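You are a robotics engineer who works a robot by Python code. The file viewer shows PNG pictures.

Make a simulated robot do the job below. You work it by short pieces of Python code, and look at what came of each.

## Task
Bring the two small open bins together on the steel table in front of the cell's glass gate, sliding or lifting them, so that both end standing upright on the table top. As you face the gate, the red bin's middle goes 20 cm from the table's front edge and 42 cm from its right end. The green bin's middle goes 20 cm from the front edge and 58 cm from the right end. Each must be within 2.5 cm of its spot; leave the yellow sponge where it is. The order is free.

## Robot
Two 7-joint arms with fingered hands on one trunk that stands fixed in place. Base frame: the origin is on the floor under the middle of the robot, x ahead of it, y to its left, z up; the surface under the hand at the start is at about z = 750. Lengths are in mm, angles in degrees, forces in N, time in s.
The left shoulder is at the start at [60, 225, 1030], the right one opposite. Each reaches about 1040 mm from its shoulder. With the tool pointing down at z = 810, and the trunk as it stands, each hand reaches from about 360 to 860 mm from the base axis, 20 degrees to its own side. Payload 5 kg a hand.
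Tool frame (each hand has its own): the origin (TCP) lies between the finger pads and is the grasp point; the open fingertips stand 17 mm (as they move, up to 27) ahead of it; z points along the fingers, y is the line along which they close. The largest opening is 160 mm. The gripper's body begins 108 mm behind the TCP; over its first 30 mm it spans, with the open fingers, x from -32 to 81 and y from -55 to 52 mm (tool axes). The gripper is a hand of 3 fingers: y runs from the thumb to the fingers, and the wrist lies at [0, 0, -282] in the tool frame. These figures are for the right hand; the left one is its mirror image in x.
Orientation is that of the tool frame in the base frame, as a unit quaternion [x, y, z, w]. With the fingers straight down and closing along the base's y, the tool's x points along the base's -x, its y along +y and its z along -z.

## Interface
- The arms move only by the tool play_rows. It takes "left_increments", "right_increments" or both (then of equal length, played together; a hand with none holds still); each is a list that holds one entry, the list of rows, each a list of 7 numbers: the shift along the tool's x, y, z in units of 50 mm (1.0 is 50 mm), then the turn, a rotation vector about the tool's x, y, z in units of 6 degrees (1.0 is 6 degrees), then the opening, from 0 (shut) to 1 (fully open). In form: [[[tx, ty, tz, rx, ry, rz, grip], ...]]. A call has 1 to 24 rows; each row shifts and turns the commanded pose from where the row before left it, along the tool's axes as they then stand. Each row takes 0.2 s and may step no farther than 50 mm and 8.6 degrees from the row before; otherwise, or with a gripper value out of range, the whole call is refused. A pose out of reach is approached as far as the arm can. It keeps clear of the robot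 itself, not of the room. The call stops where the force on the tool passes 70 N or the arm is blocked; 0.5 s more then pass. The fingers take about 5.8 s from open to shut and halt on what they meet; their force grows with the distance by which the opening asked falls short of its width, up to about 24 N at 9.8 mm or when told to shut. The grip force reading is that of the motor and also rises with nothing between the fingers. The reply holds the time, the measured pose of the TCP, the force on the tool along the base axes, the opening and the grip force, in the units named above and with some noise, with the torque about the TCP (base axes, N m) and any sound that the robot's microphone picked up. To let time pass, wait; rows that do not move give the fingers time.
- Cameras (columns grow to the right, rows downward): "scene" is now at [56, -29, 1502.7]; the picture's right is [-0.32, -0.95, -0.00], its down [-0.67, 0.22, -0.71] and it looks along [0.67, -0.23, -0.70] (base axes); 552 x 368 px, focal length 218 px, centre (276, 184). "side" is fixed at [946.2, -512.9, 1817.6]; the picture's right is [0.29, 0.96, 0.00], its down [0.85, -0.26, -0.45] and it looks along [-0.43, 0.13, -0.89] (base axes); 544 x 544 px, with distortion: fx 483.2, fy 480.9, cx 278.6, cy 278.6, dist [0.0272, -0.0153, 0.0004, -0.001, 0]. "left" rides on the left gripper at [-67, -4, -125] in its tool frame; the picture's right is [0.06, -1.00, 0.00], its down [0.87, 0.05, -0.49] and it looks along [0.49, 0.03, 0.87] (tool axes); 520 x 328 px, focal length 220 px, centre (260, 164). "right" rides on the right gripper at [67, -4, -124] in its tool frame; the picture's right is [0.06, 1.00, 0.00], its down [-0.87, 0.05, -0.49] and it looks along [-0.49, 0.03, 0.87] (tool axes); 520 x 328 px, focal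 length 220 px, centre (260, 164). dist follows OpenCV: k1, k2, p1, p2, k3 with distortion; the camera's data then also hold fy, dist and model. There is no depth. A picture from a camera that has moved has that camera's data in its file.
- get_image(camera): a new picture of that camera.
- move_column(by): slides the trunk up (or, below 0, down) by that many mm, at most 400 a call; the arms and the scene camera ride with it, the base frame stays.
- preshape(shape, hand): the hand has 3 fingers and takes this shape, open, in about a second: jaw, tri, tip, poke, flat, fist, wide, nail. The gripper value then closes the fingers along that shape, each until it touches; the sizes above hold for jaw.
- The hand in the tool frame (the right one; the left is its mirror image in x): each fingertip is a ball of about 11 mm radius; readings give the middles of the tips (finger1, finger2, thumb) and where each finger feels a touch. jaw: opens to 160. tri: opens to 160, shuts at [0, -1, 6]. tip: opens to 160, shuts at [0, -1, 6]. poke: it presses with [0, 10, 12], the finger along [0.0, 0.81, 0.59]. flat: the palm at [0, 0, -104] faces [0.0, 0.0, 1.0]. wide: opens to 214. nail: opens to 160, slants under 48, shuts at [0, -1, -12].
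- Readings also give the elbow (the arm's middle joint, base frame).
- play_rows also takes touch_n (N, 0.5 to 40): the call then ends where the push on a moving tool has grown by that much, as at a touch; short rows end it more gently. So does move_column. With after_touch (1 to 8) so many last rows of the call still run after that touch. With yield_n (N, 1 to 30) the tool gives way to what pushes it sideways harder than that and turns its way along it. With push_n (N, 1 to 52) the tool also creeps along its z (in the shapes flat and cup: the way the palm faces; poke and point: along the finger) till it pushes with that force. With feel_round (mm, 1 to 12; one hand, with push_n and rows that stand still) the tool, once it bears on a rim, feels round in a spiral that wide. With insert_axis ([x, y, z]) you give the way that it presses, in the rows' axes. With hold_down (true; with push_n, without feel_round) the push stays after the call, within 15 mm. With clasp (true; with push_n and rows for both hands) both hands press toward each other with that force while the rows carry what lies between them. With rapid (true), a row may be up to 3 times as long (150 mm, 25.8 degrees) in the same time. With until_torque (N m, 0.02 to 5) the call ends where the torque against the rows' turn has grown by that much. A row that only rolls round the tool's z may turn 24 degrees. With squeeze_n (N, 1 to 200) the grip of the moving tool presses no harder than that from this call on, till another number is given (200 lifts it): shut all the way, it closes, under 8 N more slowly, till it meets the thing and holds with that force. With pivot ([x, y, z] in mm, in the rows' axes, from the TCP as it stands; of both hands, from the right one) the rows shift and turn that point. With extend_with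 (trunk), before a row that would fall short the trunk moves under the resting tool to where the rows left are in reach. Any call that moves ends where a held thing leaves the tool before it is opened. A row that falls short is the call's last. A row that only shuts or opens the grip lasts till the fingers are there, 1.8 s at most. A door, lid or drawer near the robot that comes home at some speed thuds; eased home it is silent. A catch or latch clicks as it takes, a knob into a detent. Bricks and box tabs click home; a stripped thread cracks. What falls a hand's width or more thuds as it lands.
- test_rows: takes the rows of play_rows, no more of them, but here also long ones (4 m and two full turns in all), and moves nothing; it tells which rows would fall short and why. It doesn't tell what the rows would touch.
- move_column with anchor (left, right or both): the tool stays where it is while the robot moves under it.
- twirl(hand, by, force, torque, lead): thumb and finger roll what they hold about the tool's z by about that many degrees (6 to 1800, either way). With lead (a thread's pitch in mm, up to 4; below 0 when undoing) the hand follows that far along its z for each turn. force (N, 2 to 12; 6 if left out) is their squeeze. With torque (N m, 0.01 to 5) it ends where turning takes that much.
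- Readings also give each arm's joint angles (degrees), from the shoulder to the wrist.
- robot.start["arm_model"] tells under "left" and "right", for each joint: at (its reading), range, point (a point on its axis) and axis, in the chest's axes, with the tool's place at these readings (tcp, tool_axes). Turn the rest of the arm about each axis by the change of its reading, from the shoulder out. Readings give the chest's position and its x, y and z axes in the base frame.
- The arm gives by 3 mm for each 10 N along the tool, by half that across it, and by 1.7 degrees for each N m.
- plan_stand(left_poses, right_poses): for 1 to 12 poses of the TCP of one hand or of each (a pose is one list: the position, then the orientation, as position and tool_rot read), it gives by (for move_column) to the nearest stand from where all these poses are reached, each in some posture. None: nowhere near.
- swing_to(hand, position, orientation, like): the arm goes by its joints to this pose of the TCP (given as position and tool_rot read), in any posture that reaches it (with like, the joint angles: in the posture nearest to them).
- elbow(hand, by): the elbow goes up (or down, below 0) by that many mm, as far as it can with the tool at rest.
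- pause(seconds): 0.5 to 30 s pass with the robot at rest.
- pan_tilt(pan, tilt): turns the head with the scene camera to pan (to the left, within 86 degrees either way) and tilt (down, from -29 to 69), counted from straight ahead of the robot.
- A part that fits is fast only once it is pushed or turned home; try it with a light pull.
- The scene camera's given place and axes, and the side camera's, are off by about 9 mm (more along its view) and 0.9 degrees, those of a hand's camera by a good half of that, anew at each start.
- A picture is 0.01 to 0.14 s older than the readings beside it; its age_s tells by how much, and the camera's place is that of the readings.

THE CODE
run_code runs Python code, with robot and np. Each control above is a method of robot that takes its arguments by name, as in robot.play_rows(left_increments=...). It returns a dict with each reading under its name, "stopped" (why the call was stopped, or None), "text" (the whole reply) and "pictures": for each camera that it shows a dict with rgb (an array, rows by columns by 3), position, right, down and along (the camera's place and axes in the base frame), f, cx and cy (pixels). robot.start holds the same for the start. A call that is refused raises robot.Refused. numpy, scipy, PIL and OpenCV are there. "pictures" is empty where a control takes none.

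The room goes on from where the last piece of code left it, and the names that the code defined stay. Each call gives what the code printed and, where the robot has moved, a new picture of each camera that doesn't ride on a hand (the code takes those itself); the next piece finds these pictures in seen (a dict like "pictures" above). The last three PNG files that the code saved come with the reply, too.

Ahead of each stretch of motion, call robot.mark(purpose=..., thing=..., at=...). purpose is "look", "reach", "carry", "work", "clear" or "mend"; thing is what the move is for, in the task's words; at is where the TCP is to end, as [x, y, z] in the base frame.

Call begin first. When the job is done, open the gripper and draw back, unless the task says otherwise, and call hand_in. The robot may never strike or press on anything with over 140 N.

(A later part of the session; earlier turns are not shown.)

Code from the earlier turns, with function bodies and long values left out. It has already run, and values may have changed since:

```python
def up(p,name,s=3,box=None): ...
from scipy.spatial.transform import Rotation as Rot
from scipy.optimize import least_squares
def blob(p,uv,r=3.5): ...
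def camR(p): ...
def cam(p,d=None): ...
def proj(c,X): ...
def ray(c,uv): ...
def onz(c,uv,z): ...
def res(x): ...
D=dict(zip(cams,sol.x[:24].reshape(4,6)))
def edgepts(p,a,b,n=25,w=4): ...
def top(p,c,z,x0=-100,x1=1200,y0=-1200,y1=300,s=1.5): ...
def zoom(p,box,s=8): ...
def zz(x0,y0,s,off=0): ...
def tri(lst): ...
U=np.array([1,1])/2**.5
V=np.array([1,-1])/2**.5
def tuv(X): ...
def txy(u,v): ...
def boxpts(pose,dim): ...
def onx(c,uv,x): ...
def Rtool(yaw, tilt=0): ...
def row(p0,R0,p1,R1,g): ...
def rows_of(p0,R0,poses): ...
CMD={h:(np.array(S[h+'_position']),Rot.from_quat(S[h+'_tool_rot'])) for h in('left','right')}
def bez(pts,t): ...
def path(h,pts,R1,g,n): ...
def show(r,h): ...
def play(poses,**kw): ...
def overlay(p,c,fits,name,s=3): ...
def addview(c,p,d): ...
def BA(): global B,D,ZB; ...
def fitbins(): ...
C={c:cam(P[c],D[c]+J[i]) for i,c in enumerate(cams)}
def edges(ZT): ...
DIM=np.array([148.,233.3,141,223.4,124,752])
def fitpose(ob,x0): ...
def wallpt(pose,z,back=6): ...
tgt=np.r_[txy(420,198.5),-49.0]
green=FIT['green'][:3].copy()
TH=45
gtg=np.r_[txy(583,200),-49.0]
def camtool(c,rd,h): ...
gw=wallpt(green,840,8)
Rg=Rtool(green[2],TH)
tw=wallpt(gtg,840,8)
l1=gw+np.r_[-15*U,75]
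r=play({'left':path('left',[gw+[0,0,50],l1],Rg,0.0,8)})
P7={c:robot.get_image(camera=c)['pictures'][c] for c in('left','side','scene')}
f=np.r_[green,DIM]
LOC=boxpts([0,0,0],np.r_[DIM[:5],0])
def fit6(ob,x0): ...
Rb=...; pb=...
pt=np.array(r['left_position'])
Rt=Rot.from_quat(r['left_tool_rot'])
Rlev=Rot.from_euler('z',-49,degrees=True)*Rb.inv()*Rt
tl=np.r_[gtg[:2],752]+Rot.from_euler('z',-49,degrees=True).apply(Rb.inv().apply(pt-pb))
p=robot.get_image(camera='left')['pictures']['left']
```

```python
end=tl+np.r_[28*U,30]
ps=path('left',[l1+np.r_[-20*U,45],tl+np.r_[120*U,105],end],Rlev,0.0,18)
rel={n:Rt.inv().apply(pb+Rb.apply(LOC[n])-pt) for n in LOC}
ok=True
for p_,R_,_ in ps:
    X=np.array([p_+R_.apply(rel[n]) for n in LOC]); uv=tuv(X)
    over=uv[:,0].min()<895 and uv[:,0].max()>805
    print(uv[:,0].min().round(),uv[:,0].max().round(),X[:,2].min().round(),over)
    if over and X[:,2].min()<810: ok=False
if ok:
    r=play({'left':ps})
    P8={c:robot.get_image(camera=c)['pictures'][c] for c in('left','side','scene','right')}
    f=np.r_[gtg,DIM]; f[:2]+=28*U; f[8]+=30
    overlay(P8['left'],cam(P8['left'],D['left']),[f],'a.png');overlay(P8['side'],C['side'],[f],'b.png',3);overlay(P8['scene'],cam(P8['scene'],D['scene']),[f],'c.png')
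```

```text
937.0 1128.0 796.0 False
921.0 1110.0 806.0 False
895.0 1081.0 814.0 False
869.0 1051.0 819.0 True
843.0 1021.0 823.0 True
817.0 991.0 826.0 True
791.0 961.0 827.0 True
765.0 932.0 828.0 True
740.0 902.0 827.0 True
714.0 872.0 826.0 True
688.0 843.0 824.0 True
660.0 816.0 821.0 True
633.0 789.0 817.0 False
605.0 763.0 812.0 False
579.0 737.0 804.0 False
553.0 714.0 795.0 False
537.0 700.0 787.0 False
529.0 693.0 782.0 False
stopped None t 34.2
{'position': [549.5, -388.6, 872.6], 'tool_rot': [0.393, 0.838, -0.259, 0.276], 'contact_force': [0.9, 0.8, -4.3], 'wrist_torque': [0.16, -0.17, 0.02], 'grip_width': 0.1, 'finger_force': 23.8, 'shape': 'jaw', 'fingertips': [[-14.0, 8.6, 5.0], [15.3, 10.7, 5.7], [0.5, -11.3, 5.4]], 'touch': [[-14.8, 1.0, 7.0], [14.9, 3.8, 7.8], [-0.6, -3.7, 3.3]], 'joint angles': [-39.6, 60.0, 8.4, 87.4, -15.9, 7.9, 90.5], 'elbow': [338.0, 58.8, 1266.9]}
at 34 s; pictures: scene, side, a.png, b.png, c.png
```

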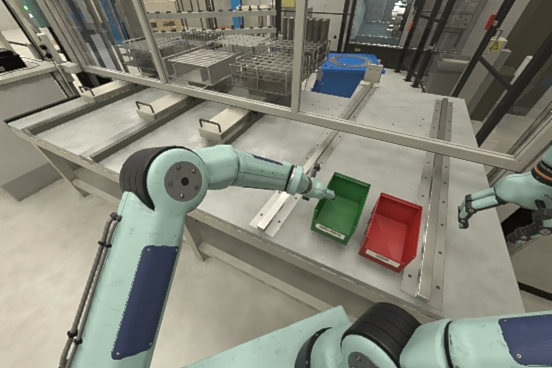

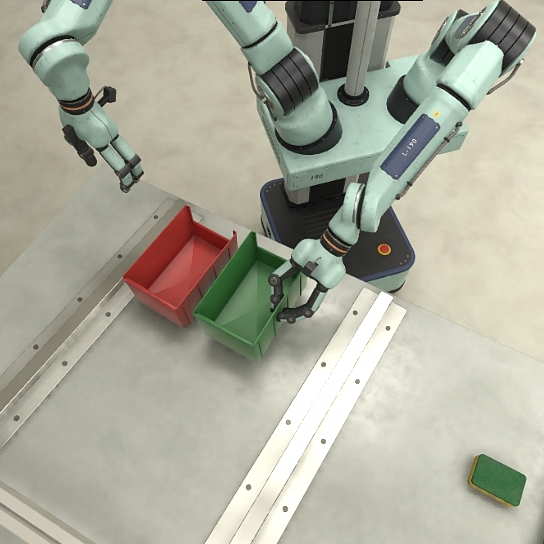

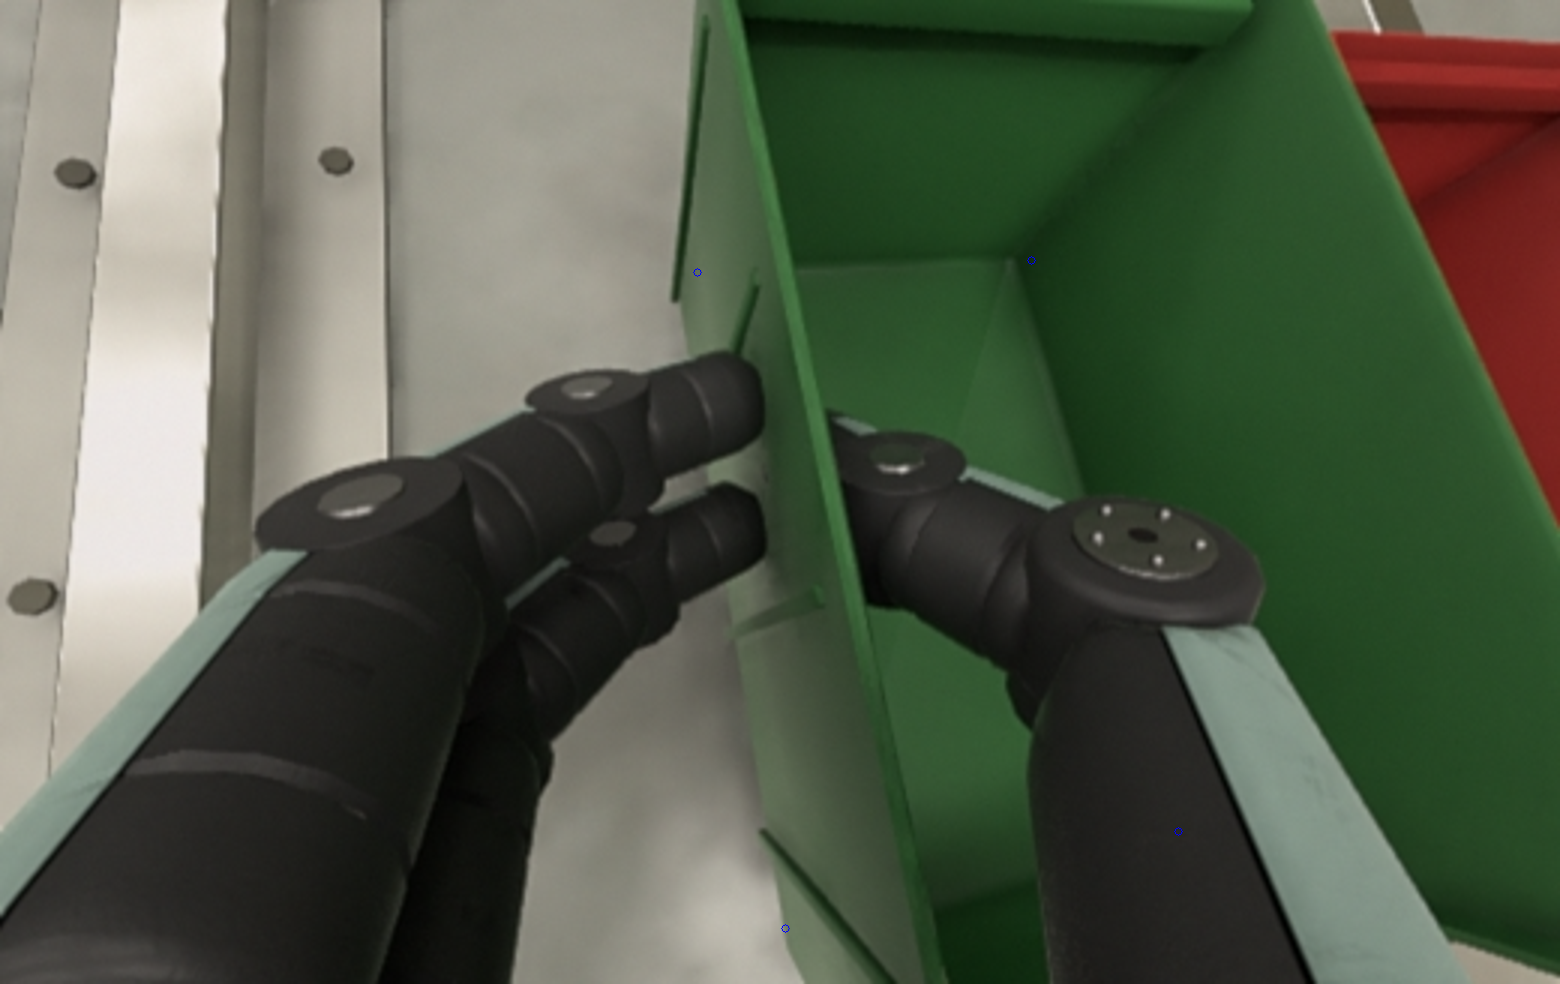

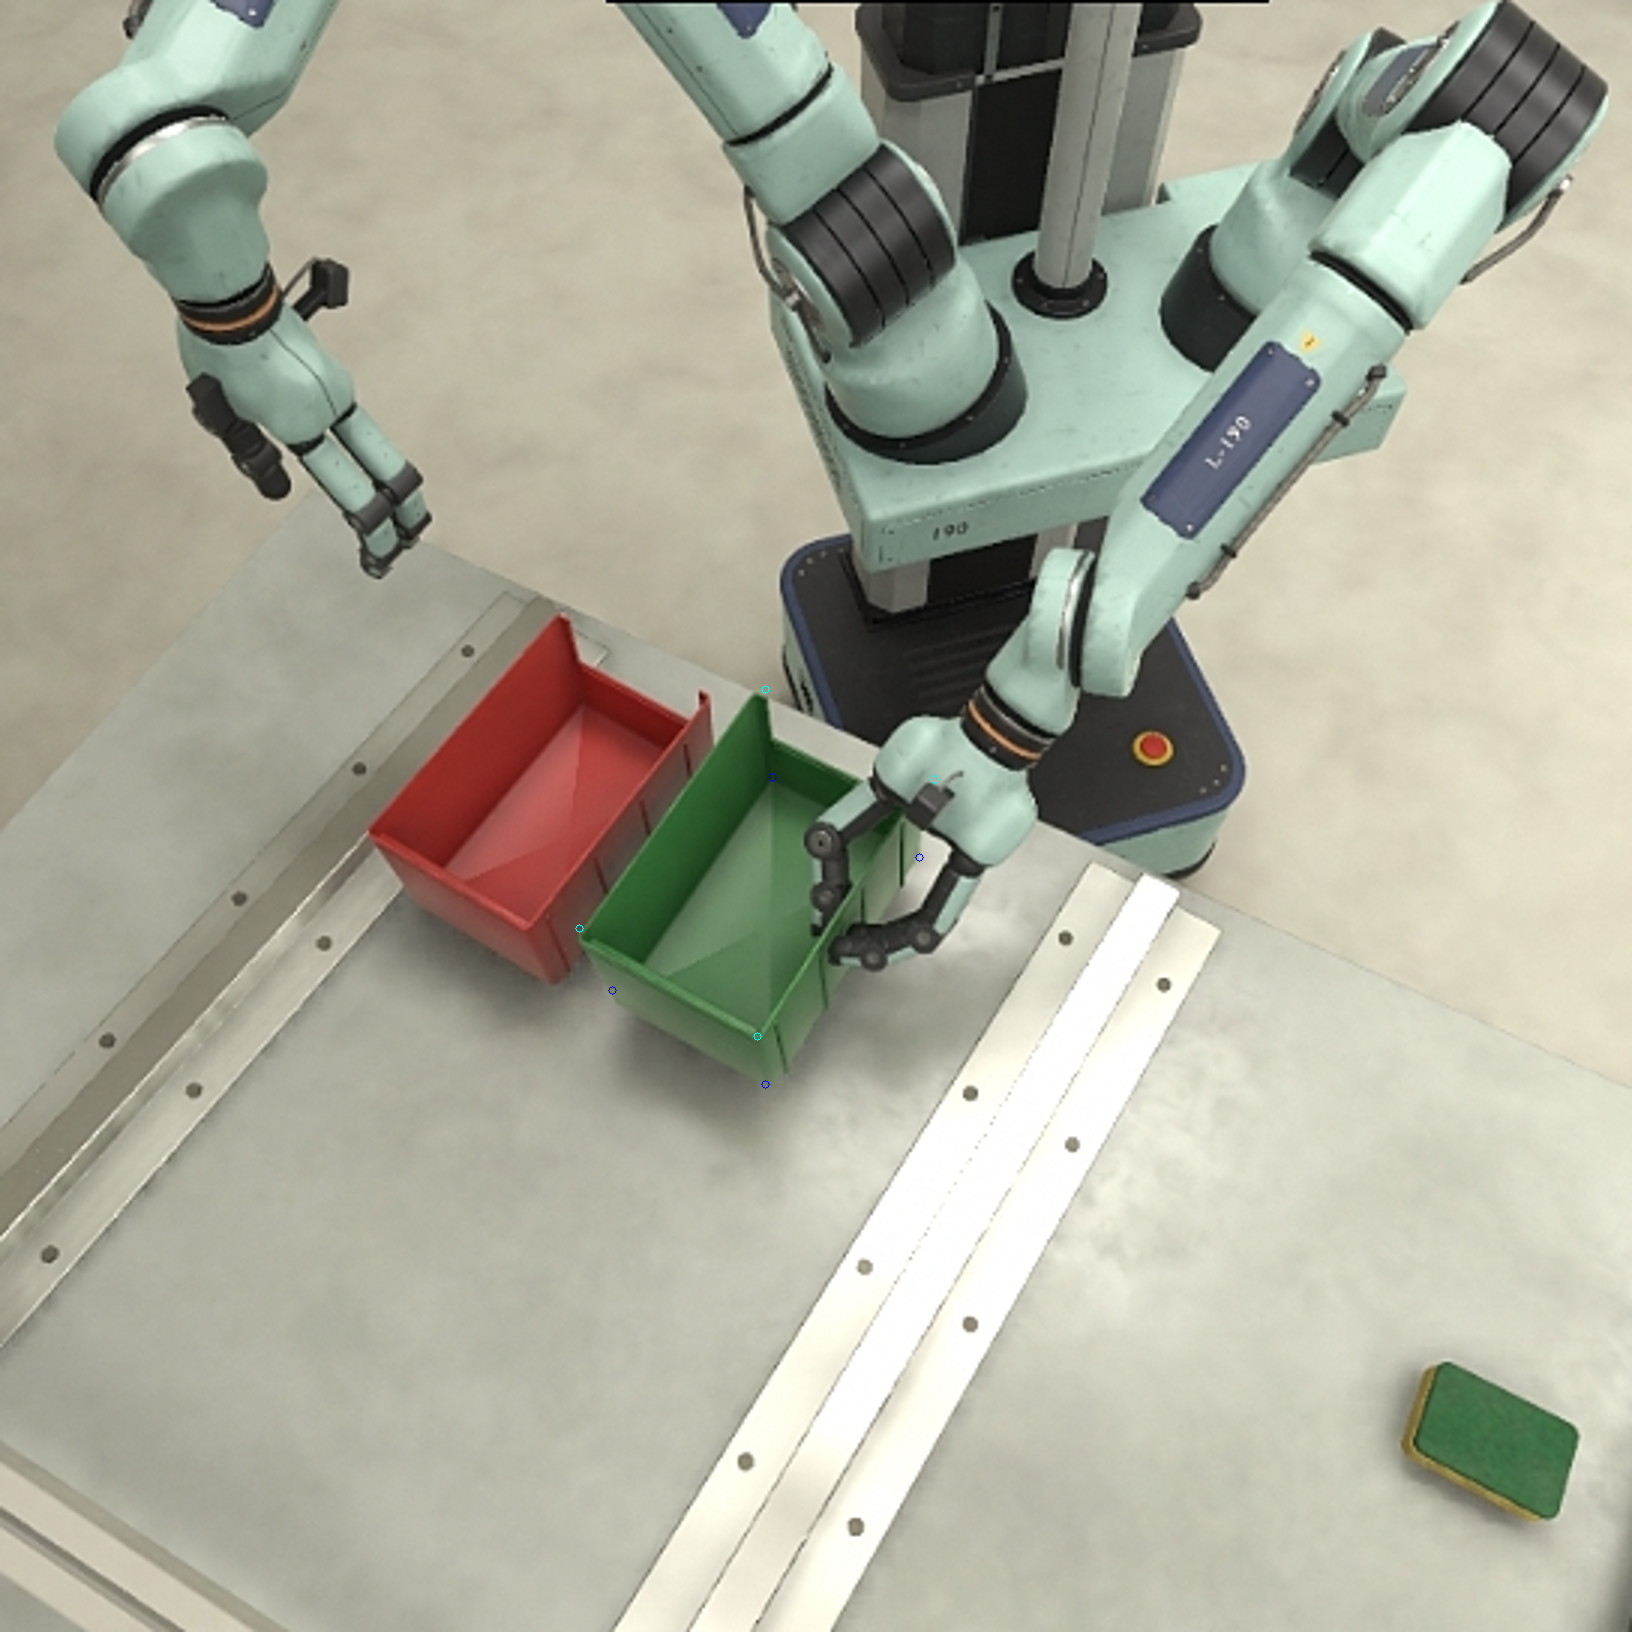

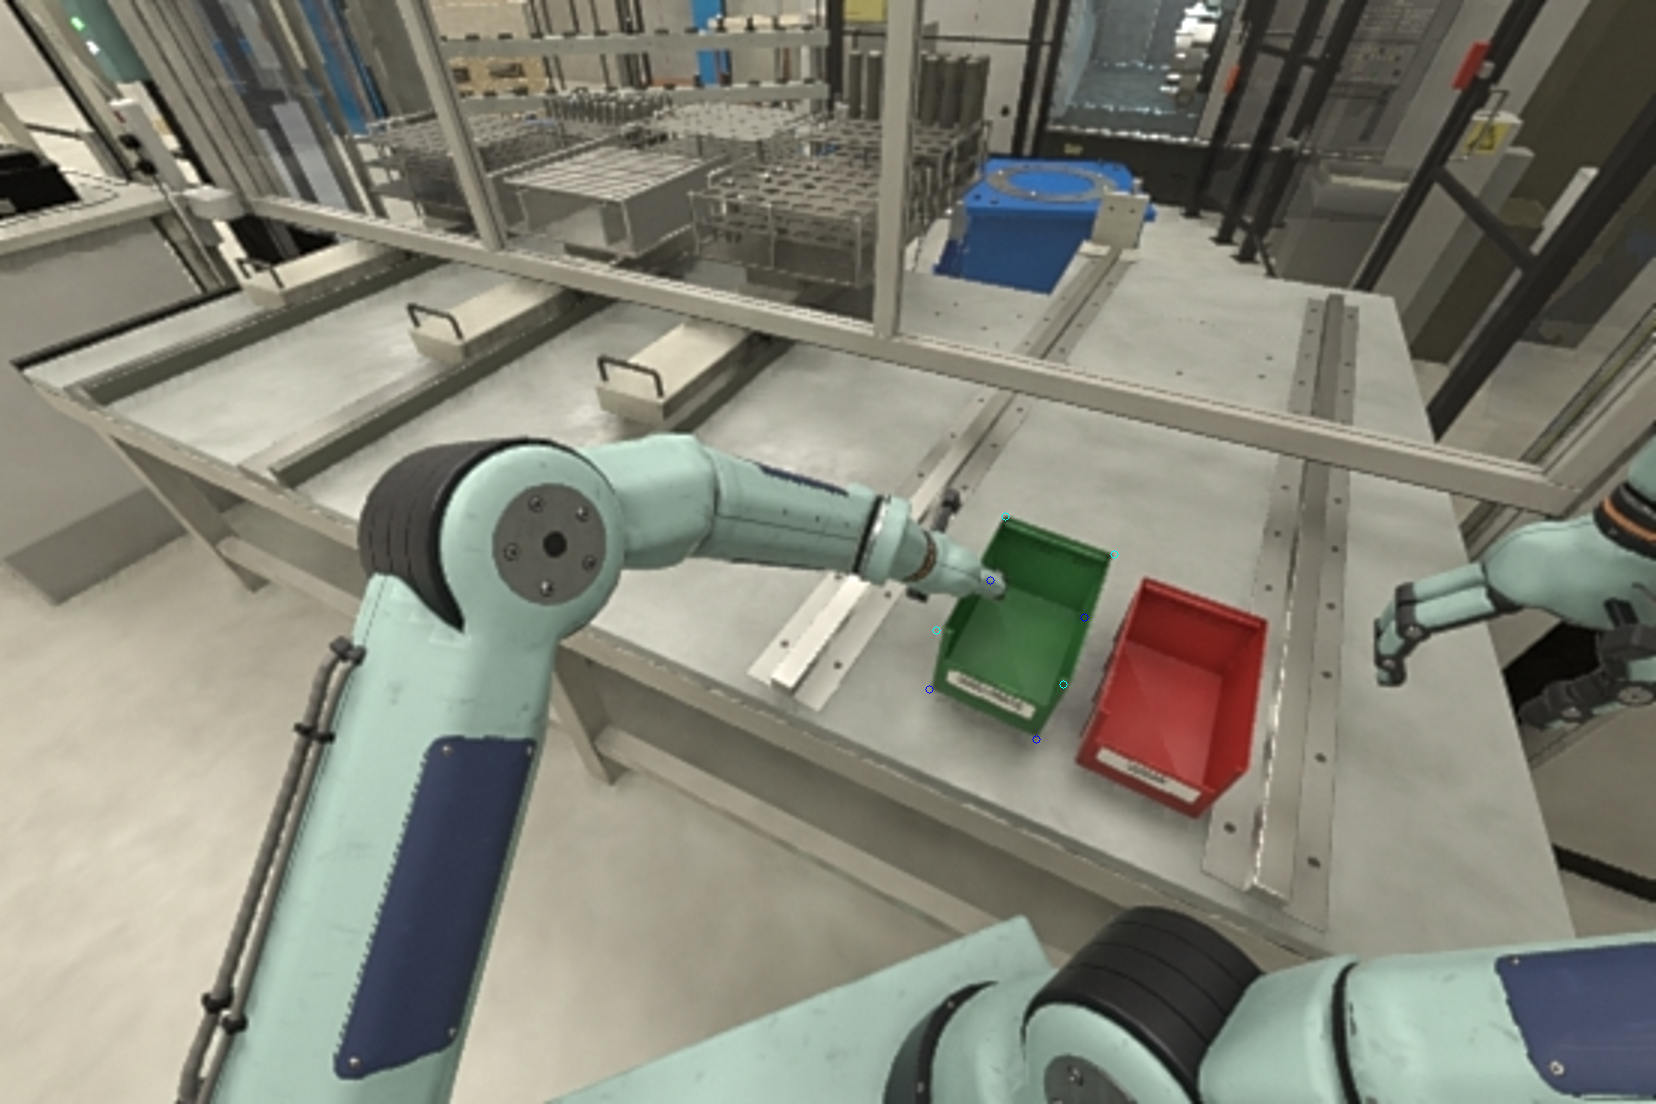

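```python
cs=cam(P8['scene'],D['scene'])
pb,Rb=fit6([(C['side'],3,dict(tFR=(758,690),tBR=(580,938),tBL=(760,1040),bBL=(772,1086))),(cs,3,dict(tBL=(1003,516),tBR=(1112,556),bFR=(1037,734),bFL=(931,685))),(cam(P8['left'],D['left']),3,dict(bBR=(1008,262)))],[490,-430,780,-49,0,0])
print()
red=fitpose([(C['side'],dict(tBR=(367,832),tBL=(528,931),bBL=(556,985),tFR=(559,613),bFL=(716,777))),(cs,dict(tBL=(1143,578),tBR=(1269,620),bFL=(1076,762),bFR=(1199,817)))],tgt)
pt=np.array(r['left_position']); off=Rb.inv().apply(pt-pb); print(off)
yaw=Rb.as_euler('ZYX',degrees=True)[0]
dy=float(np.clip(red[2]-yaw,-3,3)); Rset=Rot.from_euler('z',0.7*dy,degrees=True)*Rlev
tl=np.r_[txy(582.5,200),752]+Rot.from_euler('z',red[2],degrees=True).apply(off); print(tl,dy)
tl[2]=838
assert np.linalg.norm(tl-tw)<8
robot.mark(purpose='carry',thing='green bin',at=tl.tolist())
r=play({'left':path('left',[tl+[0,0,20],tl],Rset,0.0,10)},touch_n=6)
P9={c:robot.get_image(camera=c)['pictures'][c] for c in('left','side','scene')}
f=np.r_[txy(582.5,200),red[2],DIM]
overlay(P9['side'],C['side'],[f],'b.png',3);overlay(P9['scene'],cam(P9['scene'],D['scene']),[f],'c.png')
```

```text
[ 494.3 -428.7  783.4  -47.5    1.3    2.2] res 1.0
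tFL [689.  90.] 913.0; tFR [541.  84.] 907.0; tBL [679. 323.] 907.0; tBR [531. 317.] 902.0; bFL [690.  92.] 789.0; bFR [550.  86.] 783.0; bBL [681. 315.] 783.0; bBR [540. 309.] 778.0; 
[ 354.3 -566.5  -48.8] uv [418.8 199.1] res [-0.3  0.3 -0.4 -0.5  0.4  0.1 -0.5  0.3 -0.1  0.1  0.1 -0.5 -0.4  0.
 -0.5  0.3 -0.8  1.1]
[ 5.64202819 71.22396635 86.69546829]
[ 528.00189037 -408.69447432  838.69546829] -1.2842608669788333
stopped None t 36.8
{'position': [528.1, -408.1, 839.3], 'tool_rot': [0.4, 0.834, -0.262, 0.274], 'contact_force': [2.2, -0.8, 1.5], 'wrist_torque': [0.04, -0.19, -0.02], 'grip_width': 0.1, 'finger_force': 23.9, 'shape': 'jaw', 'fingertips': [[-14.0, 8.6, 5.0], [15.3, 10.7, 5.7], [0.5, -11.3, 5.4]], 'touch': [[-15.0, 0.7, 7.4], [14.7, 2.0, 7.3], [-0.4, -1.3, 3.4]], 'joint angles': [-42.2, 63.5, 7.0, 87.6, -13.9, 3.5, 91.8], 'elbow': [333.5, 33.4, 1253.6]}
at 37 s; pictures: scene, side, b.png, c.png
```

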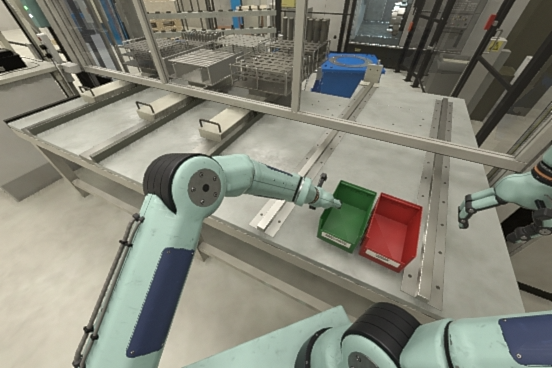

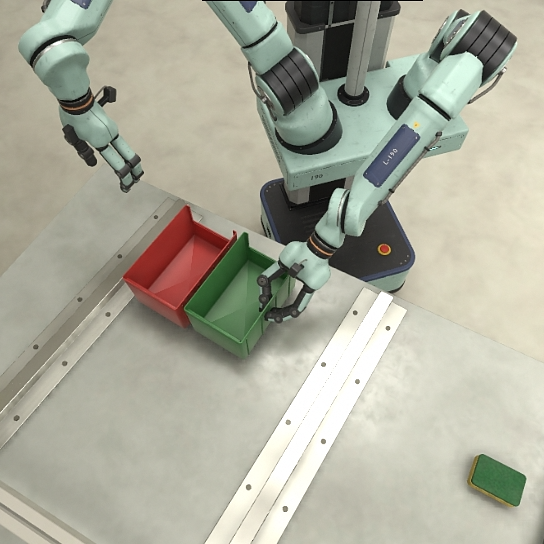

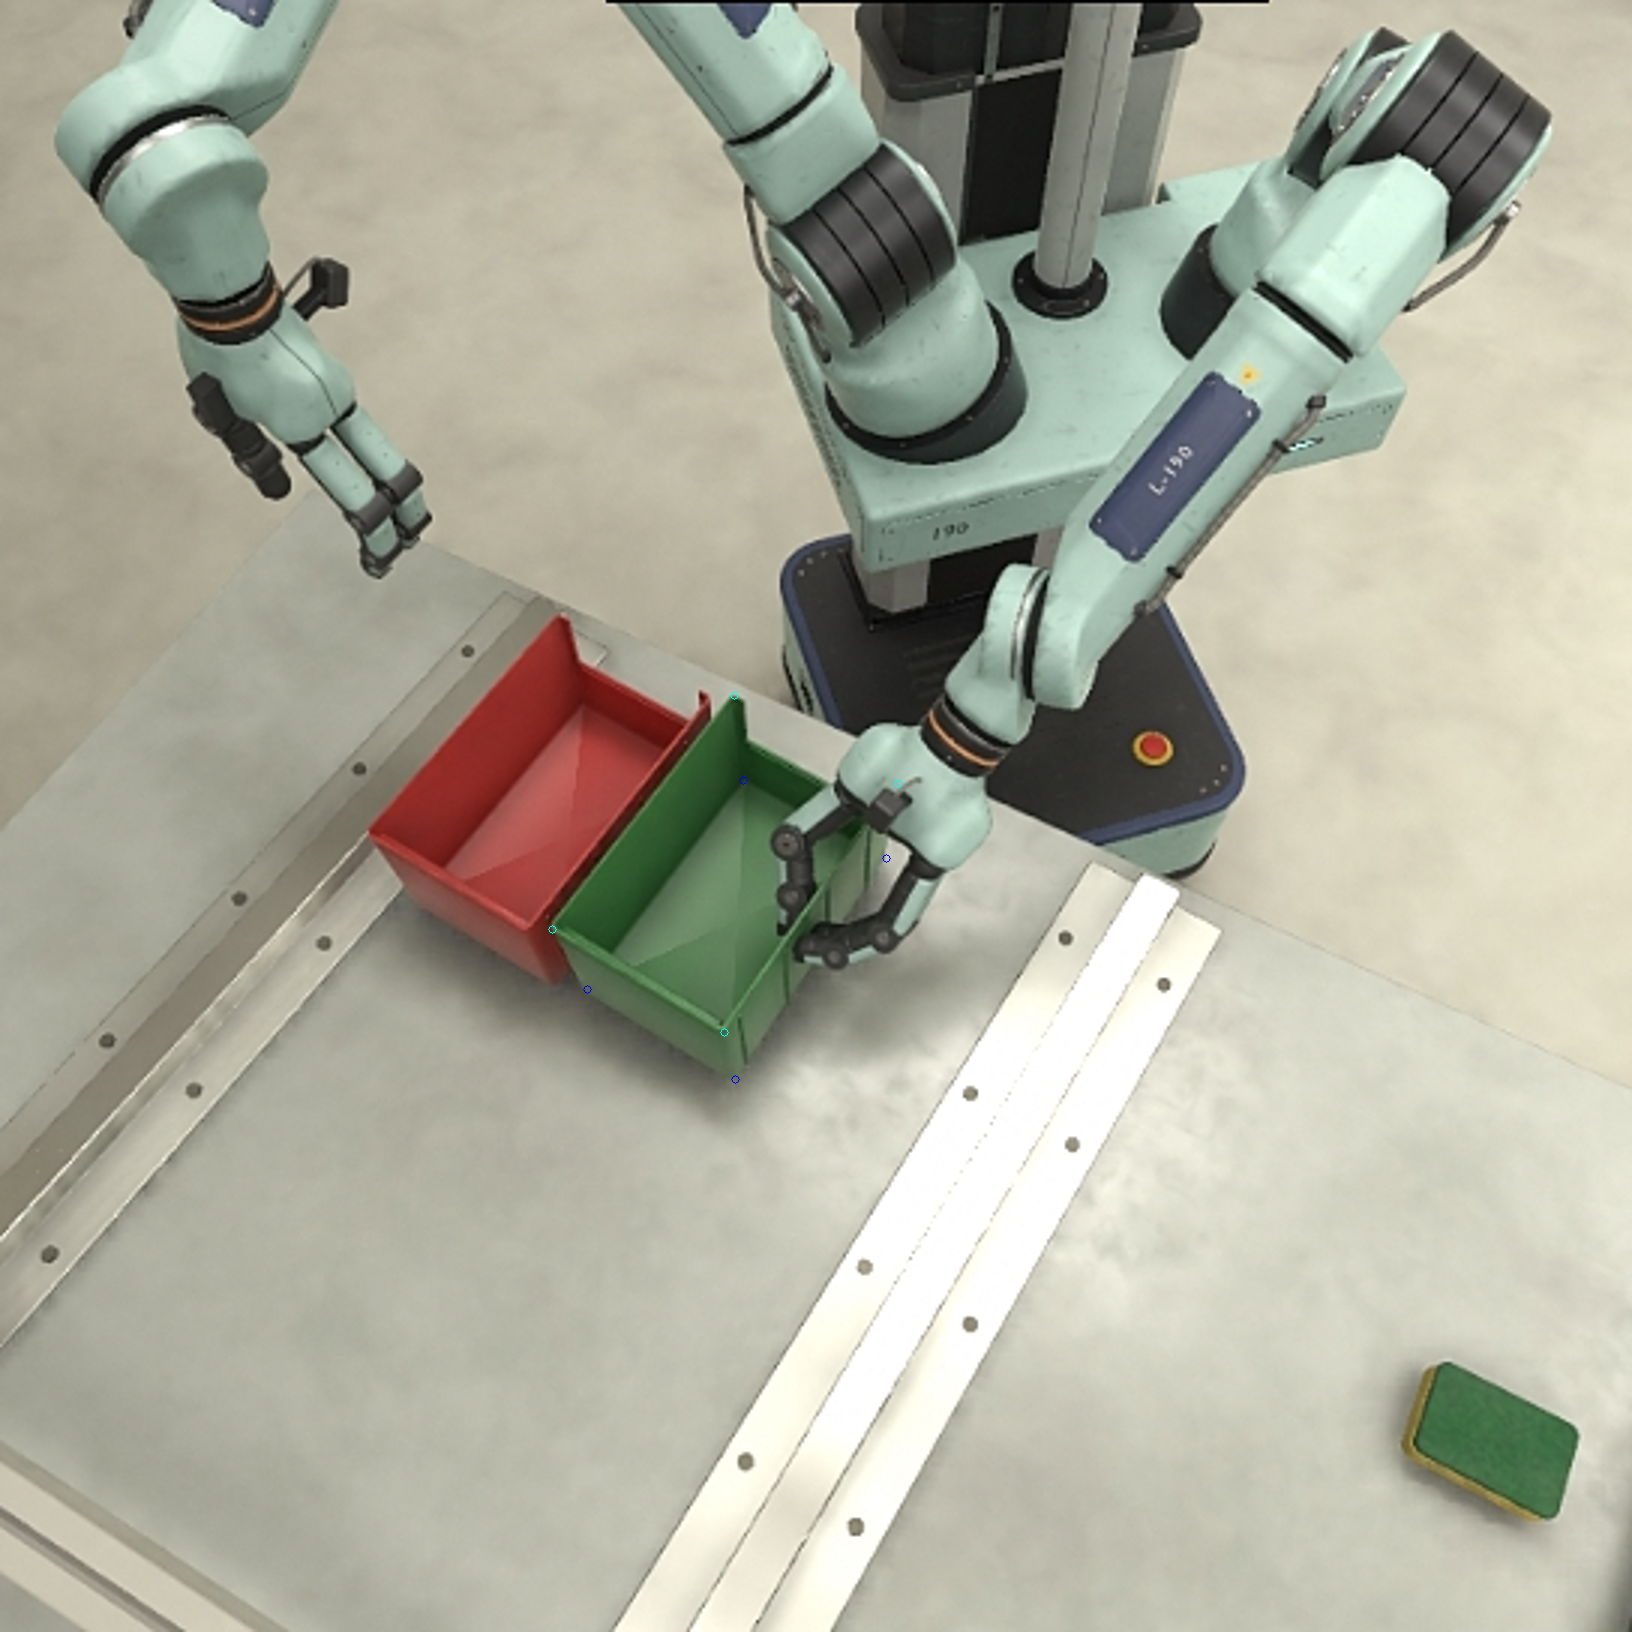

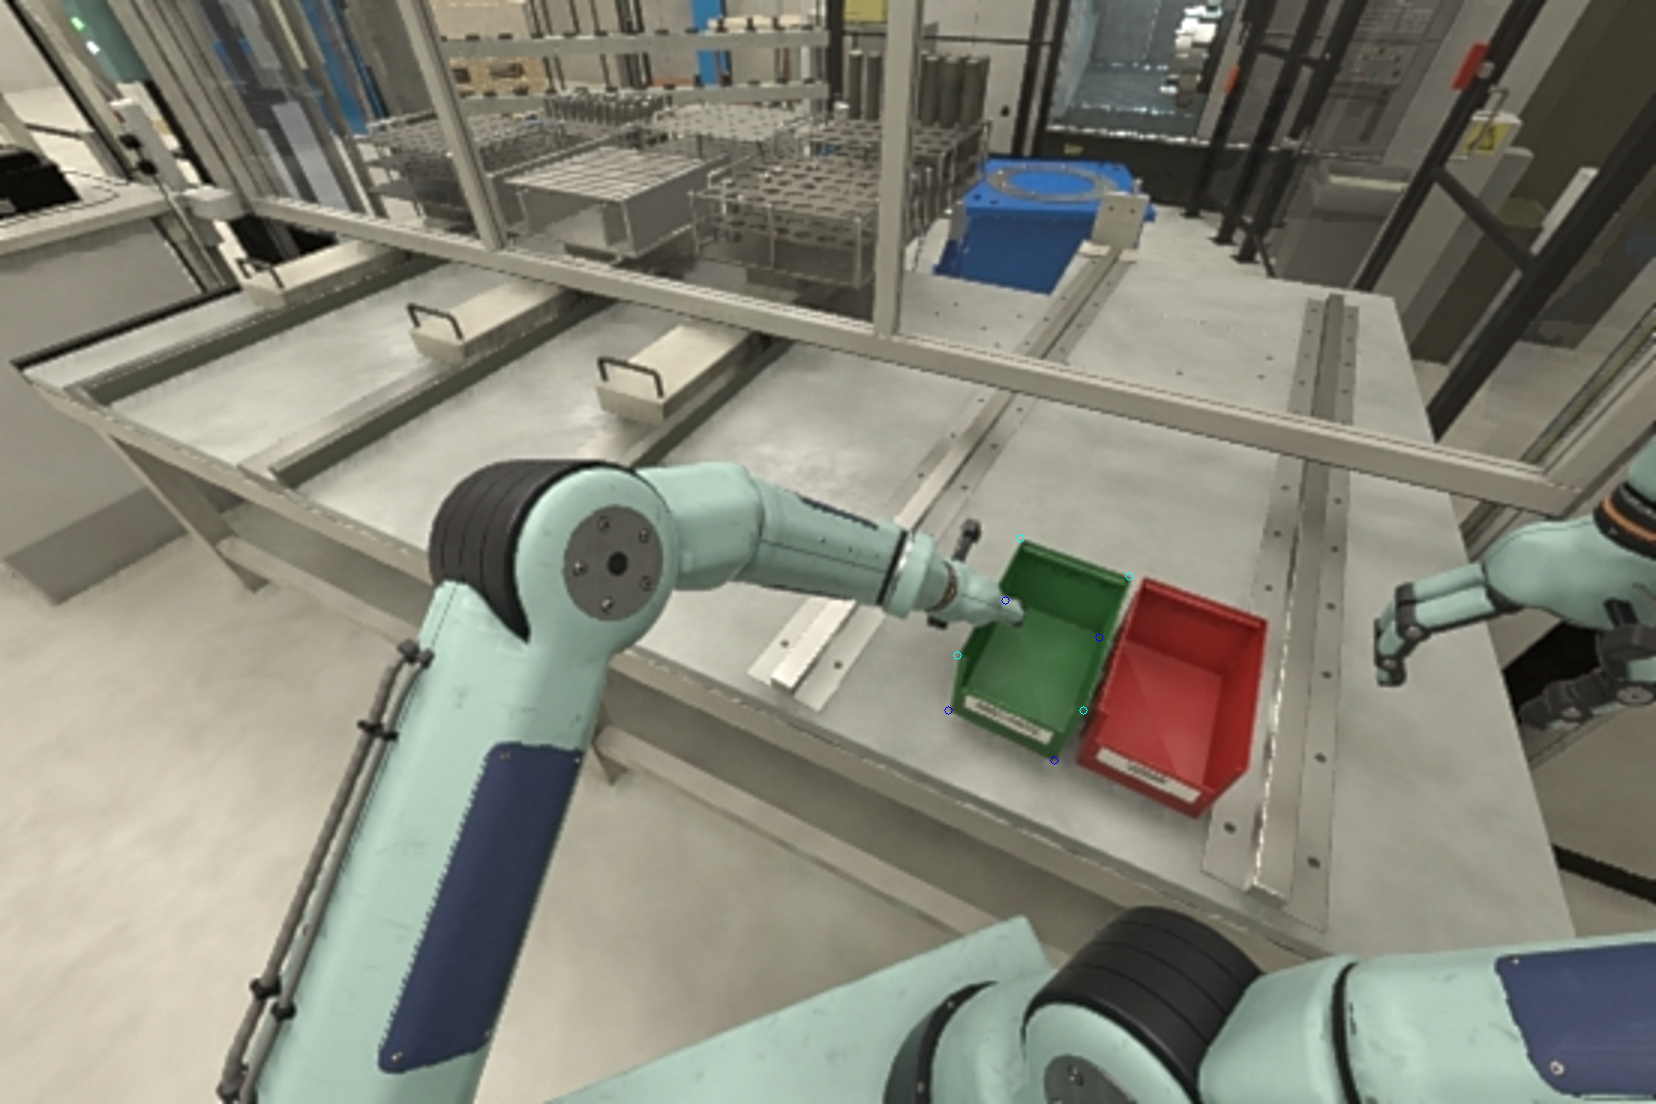

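```python
p0,R0=CMD['left']; away=p0+np.r_[90*U-80*V,165]
robot.mark(purpose='clear',thing='green bin',at=away.tolist())
r=play({'left':[(p0,R0,0.2)]+path('left',[p0+np.r_[-15*V,80],p0+np.r_[-30*V,135],away],R0,0.5,10)})
PF={c:robot.get_image(camera=c)['pictures'][c] for c in('left','side','scene')}
fs=[np.r_[txy(420,200),red[2],DIM],np.r_[txy(580,200),red[2],DIM]]
overlay(PF['left'],cam(PF['left'],D['left']),fs,'a.png');overlay(PF['side'],C['side'],fs,'b.png',3);overlay(PF['scene'],cam(PF['scene'],D['scene']),fs,'c.png')
```

```text
stopped None t 41.5
{'position': [534.8, -287.6, 1002.2], 'tool_rot': [0.399, 0.835, -0.263, 0.274], 'contact_force': [-0.1, -0.4, 0.2], 'wrist_torque': [-0.01, 0.01, -0.02], 'grip_width': 79.4, 'finger_force': 0.0, 'shape': 'jaw', 'fingertips': [[-13.7, 49.3, 6.8], [14.9, 49.3, 6.8], [-0.2, -52.0, 4.9]], 'joint angles': [-31.5, 39.7, 14.9, 99.3, -13.4, 18.8, 80.0], 'elbow': [297.9, 174.6, 1353.0]}
at 41 s; pictures: scene, side, a.png, b.png, c.png
```

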